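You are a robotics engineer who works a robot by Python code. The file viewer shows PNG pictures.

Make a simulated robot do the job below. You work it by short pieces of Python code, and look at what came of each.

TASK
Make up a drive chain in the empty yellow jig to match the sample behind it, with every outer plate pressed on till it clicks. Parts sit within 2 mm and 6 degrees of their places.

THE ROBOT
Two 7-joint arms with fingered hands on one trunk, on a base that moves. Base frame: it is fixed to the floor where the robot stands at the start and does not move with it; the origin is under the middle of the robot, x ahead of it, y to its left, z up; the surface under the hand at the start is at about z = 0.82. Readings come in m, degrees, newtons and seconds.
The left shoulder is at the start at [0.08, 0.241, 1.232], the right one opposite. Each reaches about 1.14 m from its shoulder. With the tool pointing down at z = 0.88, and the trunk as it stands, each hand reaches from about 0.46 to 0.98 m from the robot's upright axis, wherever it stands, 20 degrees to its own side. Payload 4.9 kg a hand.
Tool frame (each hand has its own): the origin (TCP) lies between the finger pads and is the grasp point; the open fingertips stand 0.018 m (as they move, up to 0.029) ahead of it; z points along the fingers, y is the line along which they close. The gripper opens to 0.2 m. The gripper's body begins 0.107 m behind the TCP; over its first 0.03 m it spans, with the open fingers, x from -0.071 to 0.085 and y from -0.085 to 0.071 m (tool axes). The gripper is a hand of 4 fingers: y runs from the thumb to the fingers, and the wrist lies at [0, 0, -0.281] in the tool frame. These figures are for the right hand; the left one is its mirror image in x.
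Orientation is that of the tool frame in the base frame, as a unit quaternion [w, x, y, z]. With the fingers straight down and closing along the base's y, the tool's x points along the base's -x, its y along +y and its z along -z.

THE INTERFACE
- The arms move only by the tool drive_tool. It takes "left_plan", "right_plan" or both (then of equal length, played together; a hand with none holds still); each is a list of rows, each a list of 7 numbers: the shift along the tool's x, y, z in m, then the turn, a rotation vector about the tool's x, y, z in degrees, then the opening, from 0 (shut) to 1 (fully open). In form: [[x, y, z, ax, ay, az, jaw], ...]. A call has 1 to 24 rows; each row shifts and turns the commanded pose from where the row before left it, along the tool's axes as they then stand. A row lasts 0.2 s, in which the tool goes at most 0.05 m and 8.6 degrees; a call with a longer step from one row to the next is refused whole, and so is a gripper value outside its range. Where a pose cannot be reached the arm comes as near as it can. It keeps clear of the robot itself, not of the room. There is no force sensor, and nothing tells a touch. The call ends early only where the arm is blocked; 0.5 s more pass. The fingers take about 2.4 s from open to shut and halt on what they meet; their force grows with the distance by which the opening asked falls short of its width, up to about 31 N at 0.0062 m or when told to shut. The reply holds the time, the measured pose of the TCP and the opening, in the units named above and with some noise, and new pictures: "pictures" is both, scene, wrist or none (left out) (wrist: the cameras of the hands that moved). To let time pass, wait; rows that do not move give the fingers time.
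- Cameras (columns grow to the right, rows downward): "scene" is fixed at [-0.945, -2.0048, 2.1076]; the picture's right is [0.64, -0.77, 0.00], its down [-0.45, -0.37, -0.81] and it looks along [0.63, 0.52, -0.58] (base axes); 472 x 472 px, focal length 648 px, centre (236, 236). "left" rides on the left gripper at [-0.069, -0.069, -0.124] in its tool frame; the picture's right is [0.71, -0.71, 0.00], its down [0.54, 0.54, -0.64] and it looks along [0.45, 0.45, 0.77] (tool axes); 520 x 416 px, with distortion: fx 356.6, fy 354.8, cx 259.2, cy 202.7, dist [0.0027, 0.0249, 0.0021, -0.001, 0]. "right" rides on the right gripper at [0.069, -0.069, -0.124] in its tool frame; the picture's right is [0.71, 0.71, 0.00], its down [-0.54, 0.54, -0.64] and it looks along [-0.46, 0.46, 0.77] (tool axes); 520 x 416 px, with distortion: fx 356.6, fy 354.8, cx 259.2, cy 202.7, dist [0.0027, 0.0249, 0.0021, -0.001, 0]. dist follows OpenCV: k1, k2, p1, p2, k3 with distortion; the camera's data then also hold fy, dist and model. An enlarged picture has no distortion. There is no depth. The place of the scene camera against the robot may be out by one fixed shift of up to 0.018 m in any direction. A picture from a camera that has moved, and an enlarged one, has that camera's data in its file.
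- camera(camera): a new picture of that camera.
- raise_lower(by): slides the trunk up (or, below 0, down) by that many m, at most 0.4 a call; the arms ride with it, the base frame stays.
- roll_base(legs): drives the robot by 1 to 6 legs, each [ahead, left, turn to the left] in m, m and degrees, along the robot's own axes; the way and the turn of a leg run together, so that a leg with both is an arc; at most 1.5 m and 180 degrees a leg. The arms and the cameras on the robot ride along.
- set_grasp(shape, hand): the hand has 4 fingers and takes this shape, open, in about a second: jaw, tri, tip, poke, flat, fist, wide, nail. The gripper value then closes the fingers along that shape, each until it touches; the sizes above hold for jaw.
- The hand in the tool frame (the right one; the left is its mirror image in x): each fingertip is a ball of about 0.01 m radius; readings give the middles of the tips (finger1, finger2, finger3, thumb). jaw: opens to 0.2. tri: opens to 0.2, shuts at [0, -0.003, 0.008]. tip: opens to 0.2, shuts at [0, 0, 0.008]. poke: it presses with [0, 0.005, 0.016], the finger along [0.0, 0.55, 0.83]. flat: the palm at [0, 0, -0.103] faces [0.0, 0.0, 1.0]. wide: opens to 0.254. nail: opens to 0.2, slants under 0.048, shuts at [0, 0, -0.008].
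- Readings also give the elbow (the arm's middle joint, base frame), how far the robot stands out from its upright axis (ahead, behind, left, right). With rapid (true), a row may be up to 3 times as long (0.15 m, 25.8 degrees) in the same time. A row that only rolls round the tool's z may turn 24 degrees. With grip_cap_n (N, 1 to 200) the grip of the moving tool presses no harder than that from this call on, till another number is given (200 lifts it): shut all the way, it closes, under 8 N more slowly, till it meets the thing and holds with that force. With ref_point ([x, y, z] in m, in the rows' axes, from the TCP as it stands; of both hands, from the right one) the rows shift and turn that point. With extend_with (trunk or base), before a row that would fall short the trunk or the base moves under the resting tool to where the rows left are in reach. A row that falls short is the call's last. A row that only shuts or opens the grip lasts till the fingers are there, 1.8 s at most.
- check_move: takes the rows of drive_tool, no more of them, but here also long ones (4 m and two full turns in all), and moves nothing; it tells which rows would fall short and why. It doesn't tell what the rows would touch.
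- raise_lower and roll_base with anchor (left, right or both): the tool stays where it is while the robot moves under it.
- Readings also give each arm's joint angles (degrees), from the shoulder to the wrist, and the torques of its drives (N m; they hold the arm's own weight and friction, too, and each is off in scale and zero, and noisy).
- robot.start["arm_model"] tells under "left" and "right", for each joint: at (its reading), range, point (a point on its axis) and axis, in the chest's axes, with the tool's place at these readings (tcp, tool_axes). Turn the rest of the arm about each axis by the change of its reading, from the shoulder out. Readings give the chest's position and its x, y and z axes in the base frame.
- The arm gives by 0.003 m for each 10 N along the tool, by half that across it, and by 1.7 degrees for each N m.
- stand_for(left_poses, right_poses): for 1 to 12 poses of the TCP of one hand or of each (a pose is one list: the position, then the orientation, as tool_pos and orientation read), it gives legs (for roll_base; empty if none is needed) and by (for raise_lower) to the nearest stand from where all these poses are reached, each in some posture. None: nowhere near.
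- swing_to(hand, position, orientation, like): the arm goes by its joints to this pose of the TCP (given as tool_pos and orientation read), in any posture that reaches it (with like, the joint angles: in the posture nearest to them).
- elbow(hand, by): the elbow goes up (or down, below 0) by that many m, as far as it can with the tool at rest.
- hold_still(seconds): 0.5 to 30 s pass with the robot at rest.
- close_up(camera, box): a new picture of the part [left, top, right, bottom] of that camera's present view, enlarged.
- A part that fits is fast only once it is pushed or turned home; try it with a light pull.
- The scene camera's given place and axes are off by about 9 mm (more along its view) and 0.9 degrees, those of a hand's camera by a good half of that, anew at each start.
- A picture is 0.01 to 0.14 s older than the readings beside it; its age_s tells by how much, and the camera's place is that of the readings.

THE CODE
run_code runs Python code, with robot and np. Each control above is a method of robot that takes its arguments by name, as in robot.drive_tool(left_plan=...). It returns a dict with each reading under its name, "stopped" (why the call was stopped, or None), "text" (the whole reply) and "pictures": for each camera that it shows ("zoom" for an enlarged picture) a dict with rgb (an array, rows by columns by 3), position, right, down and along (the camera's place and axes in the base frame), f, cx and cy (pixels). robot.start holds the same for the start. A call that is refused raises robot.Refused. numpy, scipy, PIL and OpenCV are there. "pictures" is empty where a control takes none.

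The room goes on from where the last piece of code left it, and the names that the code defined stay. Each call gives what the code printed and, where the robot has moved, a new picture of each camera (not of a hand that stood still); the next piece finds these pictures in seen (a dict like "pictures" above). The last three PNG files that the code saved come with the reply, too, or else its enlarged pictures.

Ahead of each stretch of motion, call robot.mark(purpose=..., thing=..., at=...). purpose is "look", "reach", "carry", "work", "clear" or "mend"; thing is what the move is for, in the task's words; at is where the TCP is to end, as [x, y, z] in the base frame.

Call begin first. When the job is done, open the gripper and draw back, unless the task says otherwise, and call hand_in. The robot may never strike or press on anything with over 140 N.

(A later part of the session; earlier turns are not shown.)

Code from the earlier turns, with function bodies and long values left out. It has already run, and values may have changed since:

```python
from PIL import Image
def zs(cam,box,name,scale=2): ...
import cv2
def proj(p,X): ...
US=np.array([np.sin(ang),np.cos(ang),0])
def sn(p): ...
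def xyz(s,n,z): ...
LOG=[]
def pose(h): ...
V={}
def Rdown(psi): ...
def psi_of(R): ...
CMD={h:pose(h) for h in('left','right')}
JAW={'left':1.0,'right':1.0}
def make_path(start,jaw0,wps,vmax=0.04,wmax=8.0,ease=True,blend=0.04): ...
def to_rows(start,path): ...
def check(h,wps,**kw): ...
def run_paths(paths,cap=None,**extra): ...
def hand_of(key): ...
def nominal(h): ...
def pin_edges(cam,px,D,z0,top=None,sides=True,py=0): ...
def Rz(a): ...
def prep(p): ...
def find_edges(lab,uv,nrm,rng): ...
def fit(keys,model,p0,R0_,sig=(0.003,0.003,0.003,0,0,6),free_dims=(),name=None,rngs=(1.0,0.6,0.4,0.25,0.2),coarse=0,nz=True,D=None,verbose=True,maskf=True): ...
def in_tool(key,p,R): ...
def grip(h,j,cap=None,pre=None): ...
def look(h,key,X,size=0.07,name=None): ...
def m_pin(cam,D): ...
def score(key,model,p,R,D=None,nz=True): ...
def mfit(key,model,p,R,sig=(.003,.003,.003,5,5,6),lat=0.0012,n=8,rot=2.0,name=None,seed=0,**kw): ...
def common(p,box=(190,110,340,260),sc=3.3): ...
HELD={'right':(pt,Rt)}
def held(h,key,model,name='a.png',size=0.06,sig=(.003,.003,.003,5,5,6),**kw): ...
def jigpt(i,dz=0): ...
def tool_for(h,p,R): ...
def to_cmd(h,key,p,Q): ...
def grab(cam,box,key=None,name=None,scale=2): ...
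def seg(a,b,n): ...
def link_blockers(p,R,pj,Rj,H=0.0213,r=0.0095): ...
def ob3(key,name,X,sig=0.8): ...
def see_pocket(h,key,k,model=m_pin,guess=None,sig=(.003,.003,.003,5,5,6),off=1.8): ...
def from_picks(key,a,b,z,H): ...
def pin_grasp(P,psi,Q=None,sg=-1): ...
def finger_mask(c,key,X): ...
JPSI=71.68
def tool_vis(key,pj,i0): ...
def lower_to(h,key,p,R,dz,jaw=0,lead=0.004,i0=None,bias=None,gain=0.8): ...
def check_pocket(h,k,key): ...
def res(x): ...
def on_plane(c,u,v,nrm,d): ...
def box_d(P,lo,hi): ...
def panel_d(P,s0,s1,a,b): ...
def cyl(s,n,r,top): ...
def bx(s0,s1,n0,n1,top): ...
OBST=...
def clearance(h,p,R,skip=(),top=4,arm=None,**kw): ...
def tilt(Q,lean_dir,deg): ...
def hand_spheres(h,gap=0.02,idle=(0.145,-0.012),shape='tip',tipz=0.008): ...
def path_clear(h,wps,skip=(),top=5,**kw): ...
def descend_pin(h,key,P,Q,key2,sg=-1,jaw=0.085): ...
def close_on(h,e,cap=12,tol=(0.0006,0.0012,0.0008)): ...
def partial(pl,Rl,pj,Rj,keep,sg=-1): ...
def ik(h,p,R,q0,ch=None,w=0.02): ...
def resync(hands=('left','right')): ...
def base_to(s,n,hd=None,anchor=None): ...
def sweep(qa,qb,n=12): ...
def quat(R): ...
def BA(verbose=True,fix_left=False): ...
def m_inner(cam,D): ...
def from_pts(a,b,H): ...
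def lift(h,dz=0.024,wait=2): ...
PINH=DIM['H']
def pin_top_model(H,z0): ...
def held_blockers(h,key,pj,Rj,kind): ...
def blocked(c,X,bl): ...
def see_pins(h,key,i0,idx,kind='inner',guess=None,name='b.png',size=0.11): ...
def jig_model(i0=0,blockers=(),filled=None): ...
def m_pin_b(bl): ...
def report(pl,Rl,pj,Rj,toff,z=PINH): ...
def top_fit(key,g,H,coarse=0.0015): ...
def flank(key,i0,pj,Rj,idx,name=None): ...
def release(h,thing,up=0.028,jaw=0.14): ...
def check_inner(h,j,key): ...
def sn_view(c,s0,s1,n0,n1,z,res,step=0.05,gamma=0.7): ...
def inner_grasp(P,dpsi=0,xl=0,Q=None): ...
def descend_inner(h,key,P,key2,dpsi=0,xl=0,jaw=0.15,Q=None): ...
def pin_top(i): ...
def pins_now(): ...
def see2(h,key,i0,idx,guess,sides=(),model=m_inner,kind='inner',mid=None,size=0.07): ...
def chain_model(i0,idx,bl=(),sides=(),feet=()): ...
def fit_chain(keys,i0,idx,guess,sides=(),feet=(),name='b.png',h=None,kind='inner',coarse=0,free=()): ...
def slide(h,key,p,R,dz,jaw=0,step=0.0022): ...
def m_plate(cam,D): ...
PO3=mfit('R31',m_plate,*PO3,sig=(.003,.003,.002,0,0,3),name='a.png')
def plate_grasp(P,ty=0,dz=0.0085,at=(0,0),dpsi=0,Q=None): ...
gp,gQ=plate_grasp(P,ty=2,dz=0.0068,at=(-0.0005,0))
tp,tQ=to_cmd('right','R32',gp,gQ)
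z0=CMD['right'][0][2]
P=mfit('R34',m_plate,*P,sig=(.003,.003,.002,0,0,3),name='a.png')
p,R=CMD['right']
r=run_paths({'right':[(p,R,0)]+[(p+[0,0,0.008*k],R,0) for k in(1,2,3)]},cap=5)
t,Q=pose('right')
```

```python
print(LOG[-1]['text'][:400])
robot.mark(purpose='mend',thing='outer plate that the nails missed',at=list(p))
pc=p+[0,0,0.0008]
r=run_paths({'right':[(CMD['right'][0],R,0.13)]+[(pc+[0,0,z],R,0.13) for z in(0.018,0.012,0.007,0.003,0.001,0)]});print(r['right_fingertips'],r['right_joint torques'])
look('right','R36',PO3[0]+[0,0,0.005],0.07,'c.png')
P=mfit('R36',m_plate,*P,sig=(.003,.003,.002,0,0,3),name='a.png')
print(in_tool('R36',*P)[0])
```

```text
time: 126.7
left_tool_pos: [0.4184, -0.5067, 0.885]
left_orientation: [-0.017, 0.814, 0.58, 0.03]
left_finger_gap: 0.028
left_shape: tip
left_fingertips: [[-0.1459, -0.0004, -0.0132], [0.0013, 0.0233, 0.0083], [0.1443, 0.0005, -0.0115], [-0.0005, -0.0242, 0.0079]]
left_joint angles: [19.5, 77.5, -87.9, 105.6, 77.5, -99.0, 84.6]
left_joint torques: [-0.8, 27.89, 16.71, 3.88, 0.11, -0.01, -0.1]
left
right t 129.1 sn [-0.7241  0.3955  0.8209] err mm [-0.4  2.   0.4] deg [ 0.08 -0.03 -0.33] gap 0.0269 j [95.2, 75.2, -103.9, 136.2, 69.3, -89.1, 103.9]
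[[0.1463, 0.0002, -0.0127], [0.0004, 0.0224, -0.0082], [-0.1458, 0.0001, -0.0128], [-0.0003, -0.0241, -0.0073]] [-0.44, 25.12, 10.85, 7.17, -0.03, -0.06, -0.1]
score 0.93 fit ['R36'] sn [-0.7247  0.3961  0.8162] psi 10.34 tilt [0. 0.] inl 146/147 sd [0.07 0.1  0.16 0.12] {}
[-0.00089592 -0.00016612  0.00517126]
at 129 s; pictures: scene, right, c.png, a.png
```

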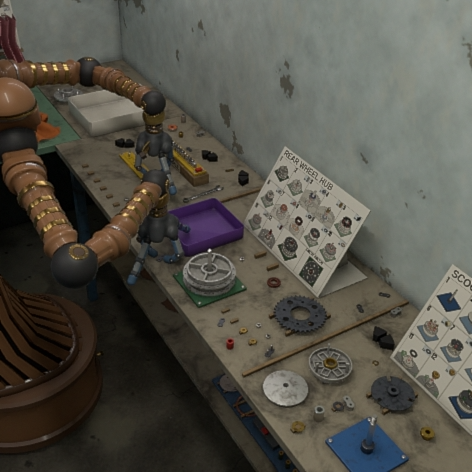

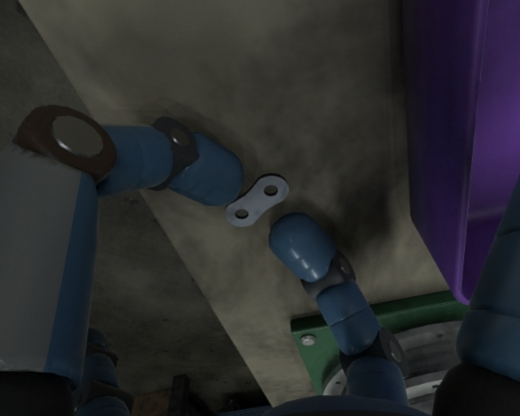

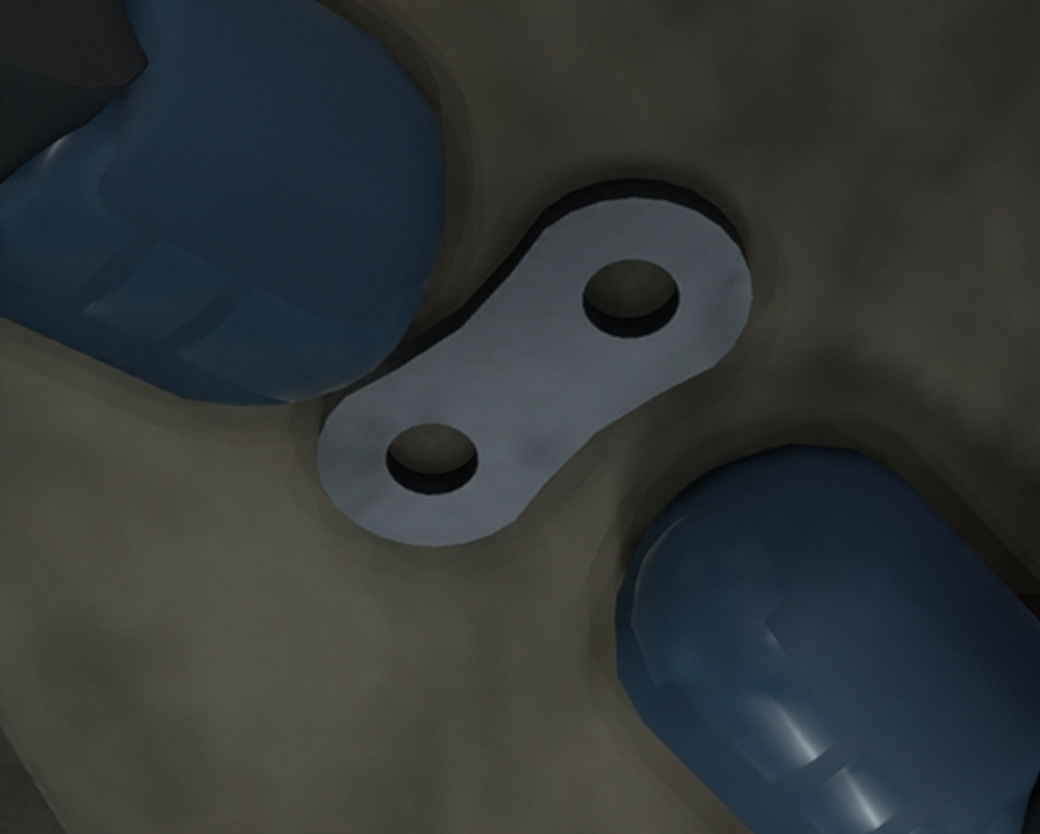

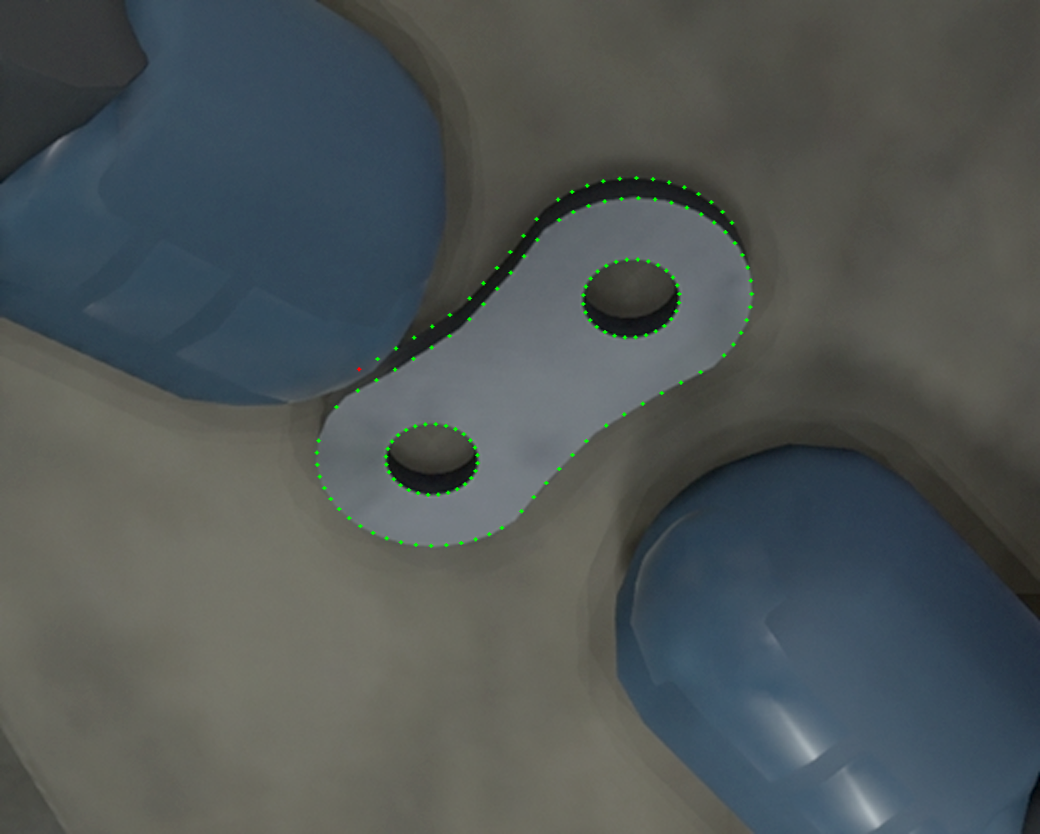

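```python
HELD['right']=in_tool('R36',*P)
r=grip('right',0.0,cap=5)
t,Q=pose('right');look('right','R37',t+Q@[0,0,0.002],0.07,'c.png')
V['S_b']=zs('scene',[145,245,175,275],'b.png');
```

```text
right t 129.8 sn [-0.7245  0.3955  0.8207] err mm [-0.5  1.6  0.2] deg [ 0.08 -0.03 -0.33] gap 0.014 j [95.2, 75.2, -103.9, 136.2, 69.3, -89.1, 103.9]
tips [[0.1463, 0.0002, -0.0127], [-0.0002, 0.017, -0.0082], [-0.1458, 0.0001, -0.0128], [-0.0003, -0.0154, -0.0079]] tq [0.07, 25.38, 10.47, 7.34, 0.42, 0.04, -0.04]
at 130 s; pictures: scene, right, c.png, b.png
```

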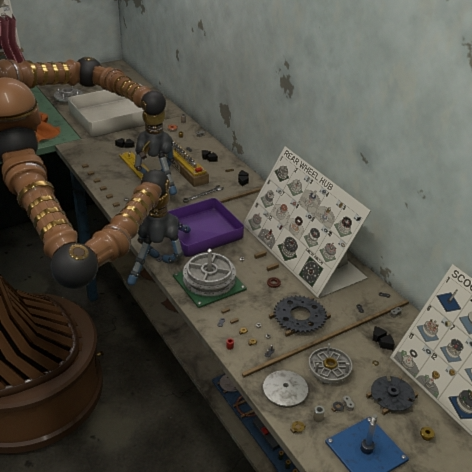

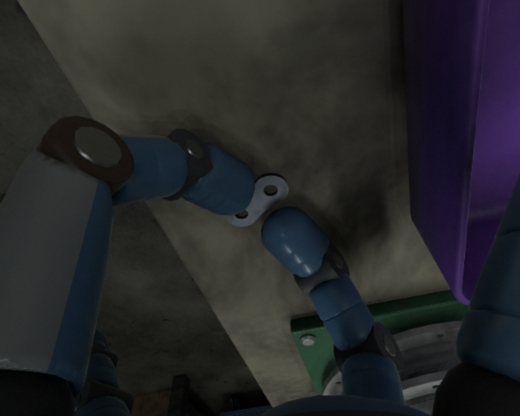

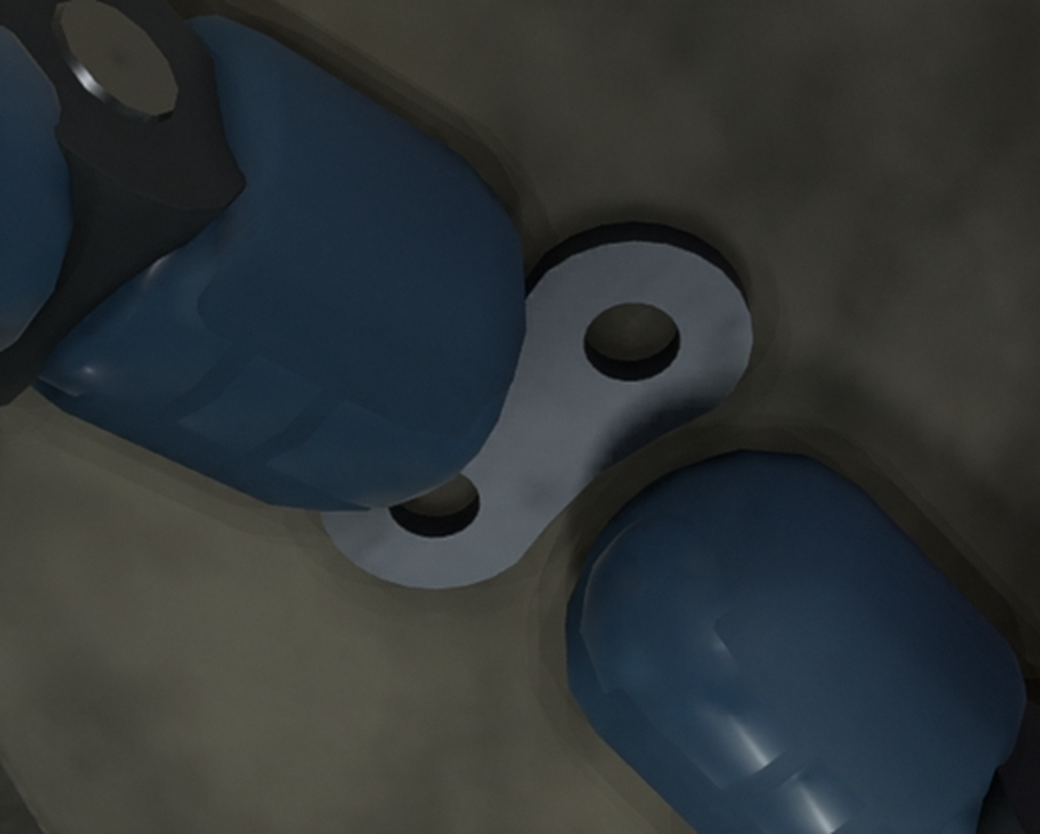

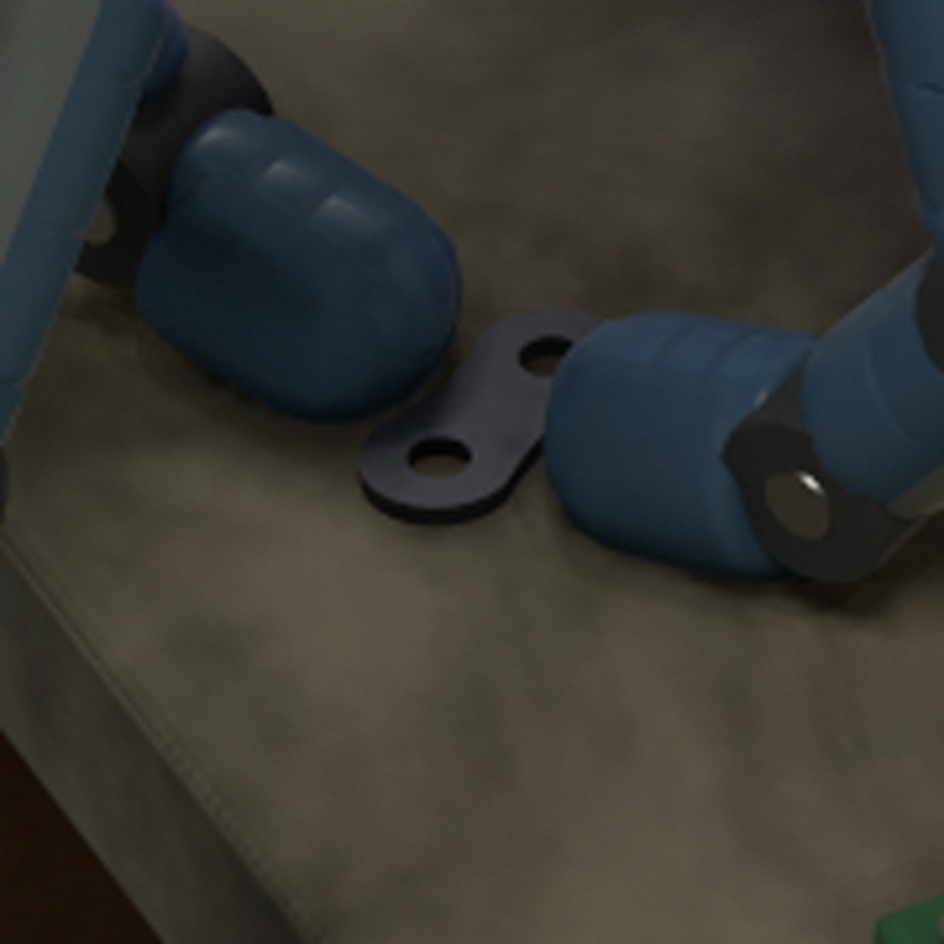

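```python
p,R=CMD['right']
r=run_paths({'right':[(p,R,0)]*3});print(r['right_fingertips'],r['right_joint torques'])
t,Q=pose('right');look('right','R38',t+Q@[0,0,0.002],0.07,'c.png')
P=mfit('R38',m_plate,*P,sig=(.003,.003,.002,4,4,3),name='a.png')
print(in_tool('R38',*P)[0])
```

```text
right t 130.9 sn [-0.7255  0.396   0.8217] err mm [-0.4  0.5  1.2] deg [ 0.1  -0.26 -0.22] gap 0.0079 j [95.3, 75.2, -103.8, 136.3, 69.3, -89.0, 103.9]
[[0.1352, 0.0001, -0.004], [-0.0001, 0.0156, -0.0073], [-0.1334, 0.0007, -0.0033], [0.0002, -0.0127, -0.0067]] [0.66, 24.6, 9.73, 6.29, 0.03, -0.14, -0.05]
score 0.87 fit ['R38'] sn [-0.7275  0.3964  0.8171] psi 9.89 tilt [-0.2 -0.4] inl 77/81 sd [0.2  0.37 0.55 0.72 0.61 0.48] {}
[-0.000763    0.00081771  0.005842  ]
at 131 s; pictures: scene, right, c.png, a.png
```

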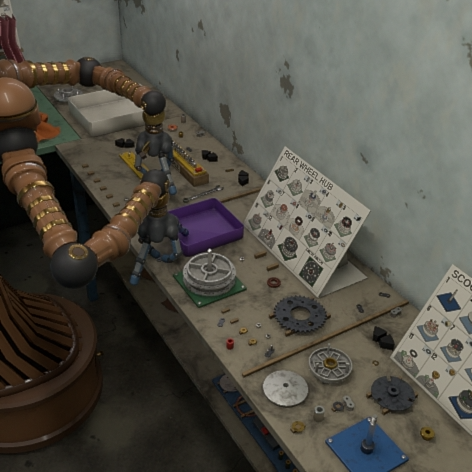

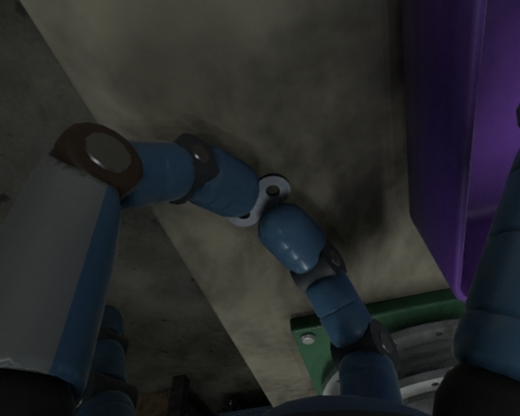

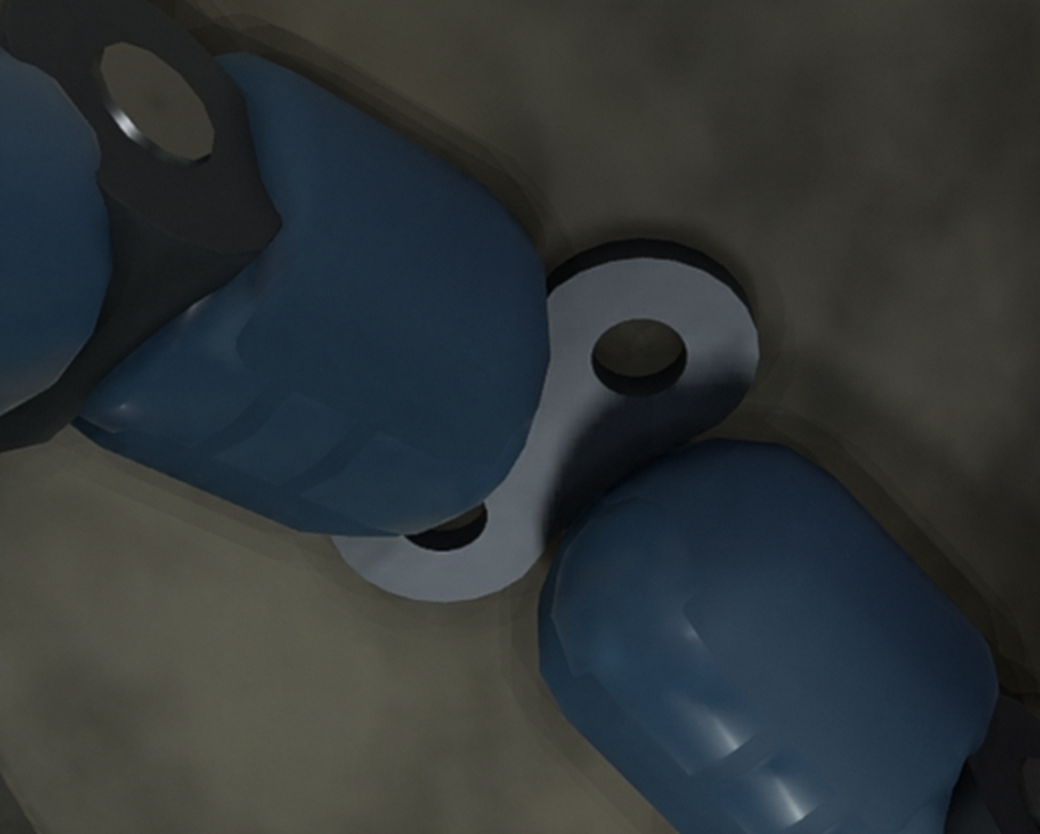

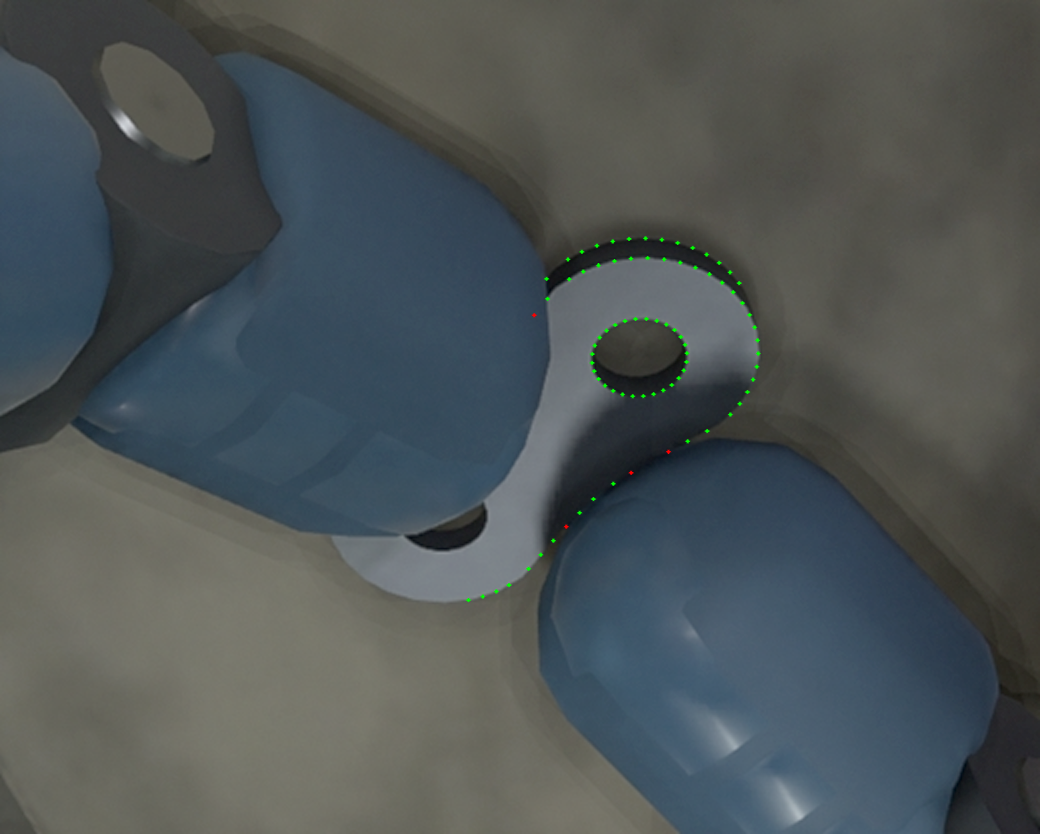

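```python
HELD['right']=in_tool('R38',*P)
robot.mark(purpose='carry',thing='outer plate',at=list(jigpt(1.5,0.03)))
r=run_paths({'right':[(p+[0,0,0.008*k],R,0) for k in(1,2,3)]});print(r['right_fingertips'],r['right_joint torques'])
t,Q=pose('right');look('right','R39',t+Q@[0,0,0.002],0.07,'c.png')
V['S_b']=zs('scene',[145,240,175,270],'b.png');
```

```text
right t 131.9 sn [-0.7255  0.3965  0.8447] err mm [0.1 0.4 0.2] deg [ 0.21 -0.25 -0.22] gap 0.0071 j [95.0, 76.3, -100.8, 137.2, 72.2, -90.5, 104.5]
[[0.1207, 0.0002, 0.0037], [-0.0001, 0.0156, -0.0073], [-0.122, -0.0005, 0.0039], [0.0002, -0.0127, -0.0067]] [-0.55, 26.33, 10.81, 6.63, 0.34, -0.12, -0.14]
at 132 s; pictures: scene, right, c.png, b.png
```

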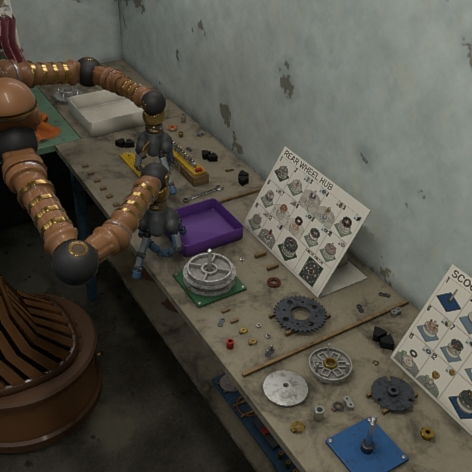

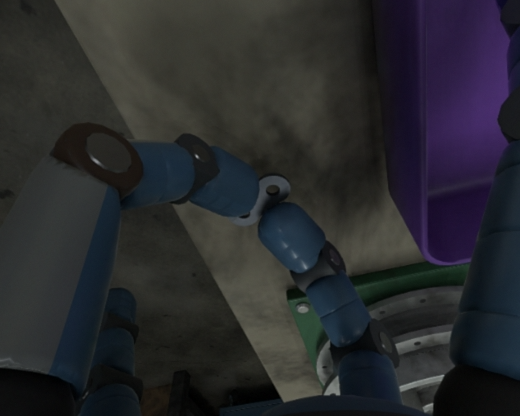

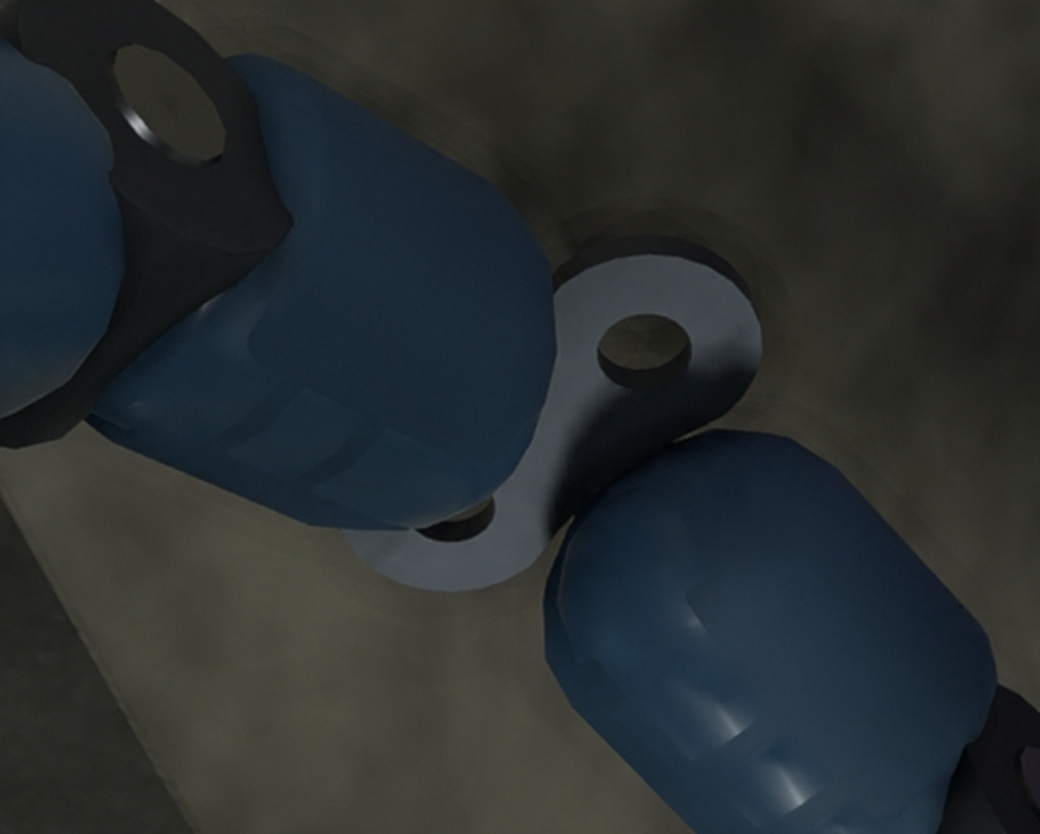

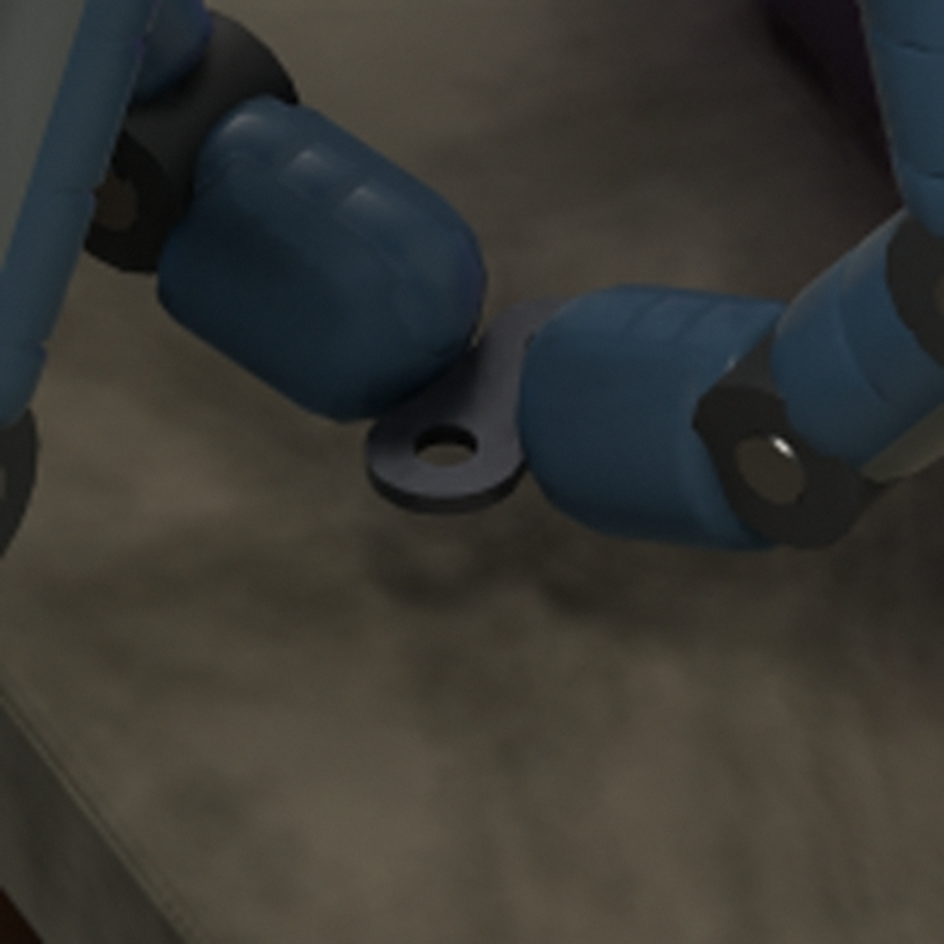

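```python
P=held('right','R39',m_plate,sig=(.002,.002,.002,4,4,3))
def mutual(paths,kw={}):
    n=max(len(p) for p in paths.values());best=9
    for i in range(n):
        X=[]
        for h in('left','right'):
            pa=paths.get(h) or [(CMD[h][0],CMD[h][1],JAW[h])];p,R,j=pa[min(i,len(pa)-1)];C,r=hand_spheres(h,gap=j*0.2,**kw.get(h,{}));X.append((C@R.T+p,r))
        best=min(best,(np.linalg.norm(X[0][0][:,None]-X[1][0][None],axis=-1)-X[0][1][:,None]-X[1][1][None]).min())
    return best
i0=1.5
tp,tQ=tool_for('right',jigpt(i0,PINH+0.012),Rz(JPSI));print(sn(tp),psi_of(tQ),tQ[:,2])
p,R=CMD['right']
wr=[(p+[0,0,0.055],R,0,0.012),(xyz(-0.56,0.47,0.915),Rdown(50),0,0.03),(tp+[0,0,0.025]-US*0.025,tQ,0,0.03),(tp,tQ,0,0.015)]
pl_,Rl_=CMD['left']
wl=[(xyz(-0.31,0.58,0.925),Rdown(70),0.14,0.025),(xyz(-0.18,0.68,0.955),Rdown(45),0.14),(xyz(-0.065,0.80,0.95),Rdown(18.7),0.14)]
print(path_clear('right',wr,idle=(0.12,0.004),tipz=-0.007));print(check('right',wr))
print(path_clear('left',wl));print(check('left',wl))
paths={'right':make_path(CMD['right'],0,wr),'left':make_path(CMD['left'],0.14,wl)};print(mutual(paths))
print(clearance('left',xyz(-0.065,0.80,0.95),Rdown(18.7),gap=0.2,shape='jaw'))
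```

```text
score 0.82 fit ['R39'] sn [-0.7284  0.3971  0.8382] psi 9.71 tilt [-0.2  1.2] inl 77/80 sd [0.2  0.37 0.55 0.66 0.64 0.6 ] {}
in tool mm [-0.62  0.59  5.95] yaw 0.6 up [ 0.045  0.019 -0.999] pin a top [ -9.19   0.9  -15.76]
[-0.32991325  0.5588082   0.86396944] 72.29408724343546 [ 0.03128204  0.03676248 -0.9988343 ]
23 rows; purple -28 hub 10 jig pins 13 jig 26 wrench 40
right hand would fall short: row 17, 18, 19, 20, 21, 22, 23 (row 17: the arm would meet the other arm; short by 0.008 m and 1.0 degrees; the last pose is in reach with the trunk moved by 0.35 m; with extend_with the robot looks for a place from which the rows are in reach)
right fingertips at the last pose, as now bent (base frame): [[0.463, -0.373, 0.866], [0.44, -0.493, 0.872], [0.389, -0.603, 0.855], [0.413, -0.484, 0.871]]
13 rows; wall 18 jig pins 26 jig 41 sample chain 47 sample 62
every row is in reach
left fingertips at the last pose, as now bent (base frame): [[0.601, -0.359, 0.964], [0.748, -0.334, 0.943], [0.876, -0.266, 0.962], [0.732, -0.29, 0.943]]
0.1217129575530156
wall 33 sample chain 44 sample 64 rubber1 99
at 132 s; pictures: scene, a.png
```

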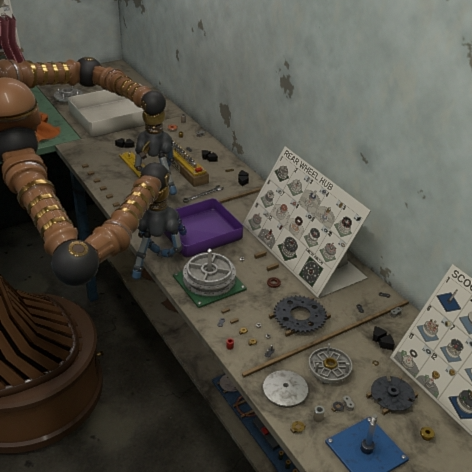

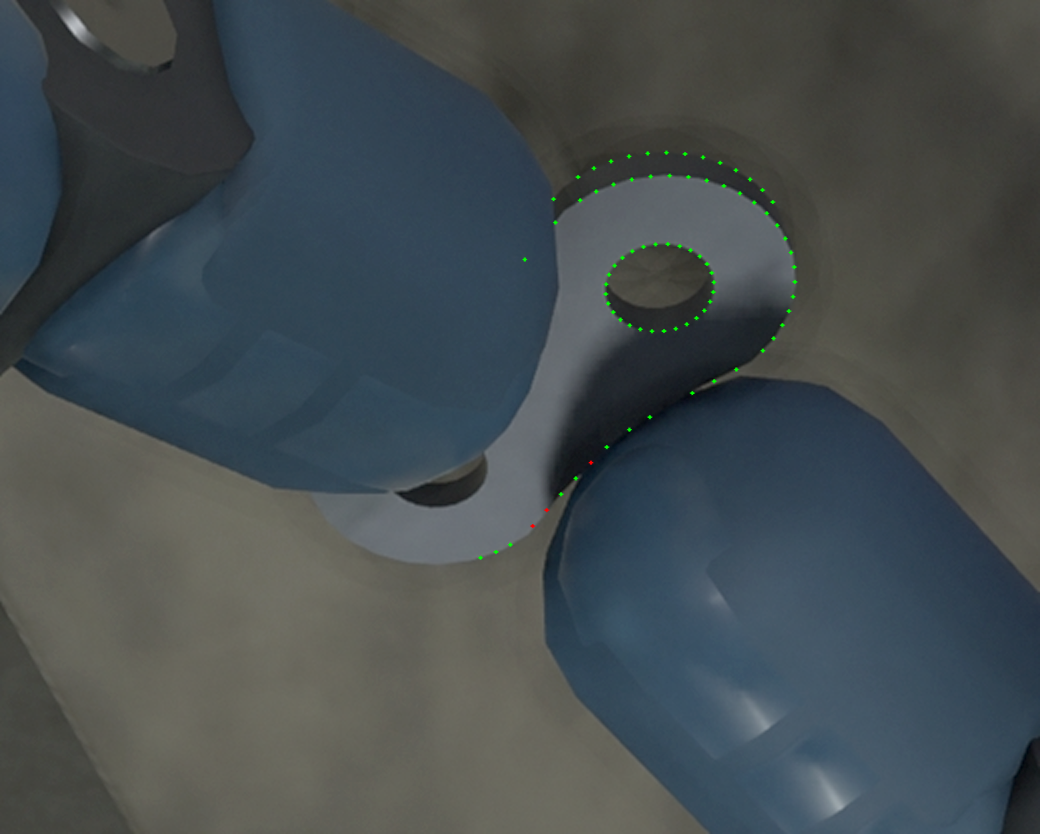

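```python
_fm_geo=finger_mask
def blue_mask(p):
    if 'bm' not in p:
        im=cv2.GaussianBlur(p['rgb'].astype(np.float32),(0,0),1.5);m=((im[...,2]-im[...,0])/(im[...,2]+4)>0.33).astype(np.uint8)
        m=cv2.morphologyEx(m,cv2.MORPH_OPEN,np.ones((9,9),np.uint8));p['bm']=cv2.dilate(m,cv2.getStructuringElement(cv2.MORPH_ELLIPSE,(9,9)))>0
    return p['bm']
def finger_mask(c,key,X):
    p=V[key];h=hand_of(key)
    if 'state' in p and p['state'][h+'_shape']!='tip':
        uv=proj(c,X);m=blue_mask(p)
        return m[np.clip(uv[:,1].astype(int),0,m.shape[0]-1),np.clip(uv[:,0].astype(int),0,m.shape[1]-1)]
    return _fm_geo(c,key,X)
P=held('right','R39',m_plate,sig=(.002,.002,.002,4,4,3))
im=np.array(Image.open('a.png'));m=cv2.resize(blue_mask(V['R39']).astype(np.uint8),None,fx=2,fy=2)>0;im[m]=im[m]*0.6;Image.fromarray(im).save('a.png')
def sbox(lo,hi):
    lo=np.array(lo);hi=np.array(hi)
    def f(P):
        d=np.maximum(lo-P,P-hi);return np.linalg.norm(np.maximum(d,0),axis=1)+np.minimum(d.max(1),0)
    return f
def hollow(s0,s1,n0,n1,top,t=0.005):
    fs=[sbox([s0,n0,0.7],[s1,n0+t,top]),sbox([s0,n1-t,0.7],[s1,n1,top]),sbox([s0,n0,0.7],[s0+t,n1,top]),sbox([s1-t,n0,0.7],[s1,n1,top])]
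    return lambda P:np.min([f(P) for f in fs],axis=0)
OBST['purple']=hollow(-0.765,-0.566,0.453,0.685,0.865)
tp,tQ=tool_for('right',jigpt(i0,PINH+0.012),Rz(JPSI));print(sn(tp),psi_of(tQ),tQ[:,2])
wr=[(p+[0,0,0.06],R,0,0.014),(xyz(-0.56,0.47,0.915),Rdown(50),0,0.03),(tp+[0,0,0.025]-US*0.025,tQ,0,0.03),(tp,tQ,0,0.015)]
print(path_clear('right',wr,idle=(0.12,0.004),tipz=-0.007))
paths={'right':make_path(CMD['right'],0,wr),'left':make_path(CMD['left'],0.14,wl)}
def check2(paths):
    n=max(len(p) for p in paths.values());kw={}
    idx=np.unique(np.linspace(0,n-1,min(n,24)).round().astype(int))
    for h,pa in paths.items(): kw[h+'_plan']=to_rows(CMD[h],[pa[min(i,len(pa)-1)] for i in idx])
    return robot.check_move(**kw)['text']
print(check2(paths))
```

```text
score 0.91 fit ['R39'] sn [-0.7286  0.3972  0.8381] psi 10.32 tilt [0.4 1.1] inl 94/96 sd [0.19 0.31 0.46 0.54 0.36 0.29] {}
in tool mm [-0.62  0.72  6.11] yaw -0.0 up [ 0.035  0.017 -0.999] pin a top [ -9.4    1.09 -15.51]
[-0.32985585  0.55869155  0.86412794] 71.66618922557859 [ 0.02689369  0.0276224  -0.99925659]
22 rows; hub 10 jig pins 13 purple 16 jig 25 wrench 42
every row is in reach
left fingertips at the last pose, as now bent (base frame): [[0.601, -0.359, 0.964], [0.748, -0.334, 0.943], [0.876, -0.266, 0.962], [0.732, -0.29, 0.943]]
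right fingertips at the last pose, as now bent (base frame): [[0.465, -0.373, 0.865], [0.44, -0.493, 0.872], [0.388, -0.603, 0.856], [0.414, -0.484, 0.871]]
at 132 s; pictures: scene, a.png
```

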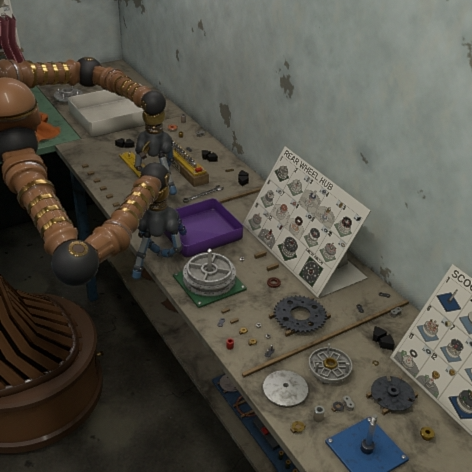

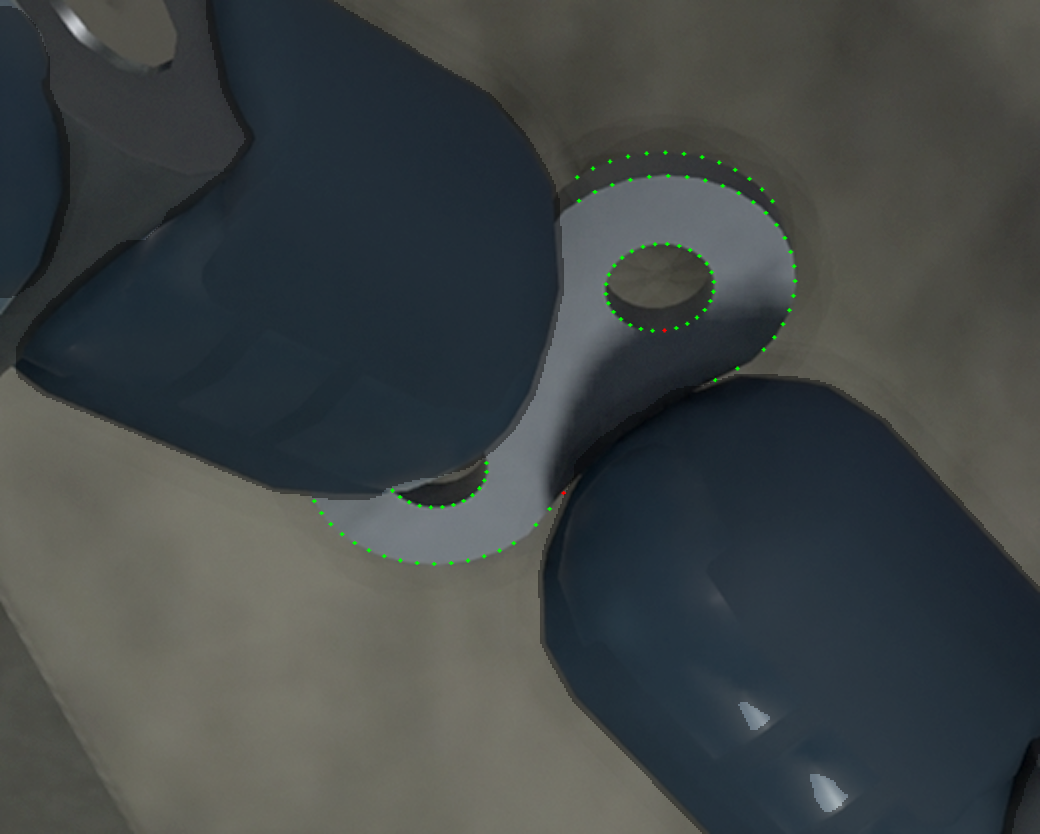

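```python
robot.mark(purpose='carry',thing='outer plate',at=list(tp))
r=run_paths(paths);print(r['right_fingertips'])
pl,Rl=held('right','R40',m_plate,sig=(.002,.002,.002,4,4,3))
look('right','R40k',jigpt(4.2,0.016),0.075,'b.png')
look('right','R40m',jigpt(0.3,0.016),0.075,'c.png')
```

```text
right t 137.4 sn [-0.3299  0.5566  0.8647] err mm [-2.   0.6  0.6] deg [ 0.29 -0.07 -0.29] gap 0.0079 j [31.7, 78.9, -92.7, 113.1, 77.8, -89.5, 81.9]
left t 137.4 sn [-0.0632  0.801   0.9514] err mm [1.6 1.4 1.4] deg [0.09 0.13 0.3 ] gap 0.028 j [34.2, 85.5, -82.5, 72.0, 83.3, -95.6, -15.6]
[[0.1207, 0.0002, 0.0037], [-0.0004, 0.0153, -0.0075], [-0.1215, 0.0005, 0.0036], [0.0001, -0.0139, -0.0069]]
score 0.85 fit ['R40'] sn [-0.3309  0.5596  0.8583] psi 71.08 tilt [ 0.  -4.5] inl 96/101 sd [0.19 0.33 0.47 0.5  0.59 0.35] {}
in tool mm [-0.77  0.55  5.93] yaw 0.2 up [ 0.038 -0.062 -0.997] pin a top [ -9.49  -0.81 -15.68]
at 137 s; pictures: scene, right, left, a.png, b.png, c.png
```

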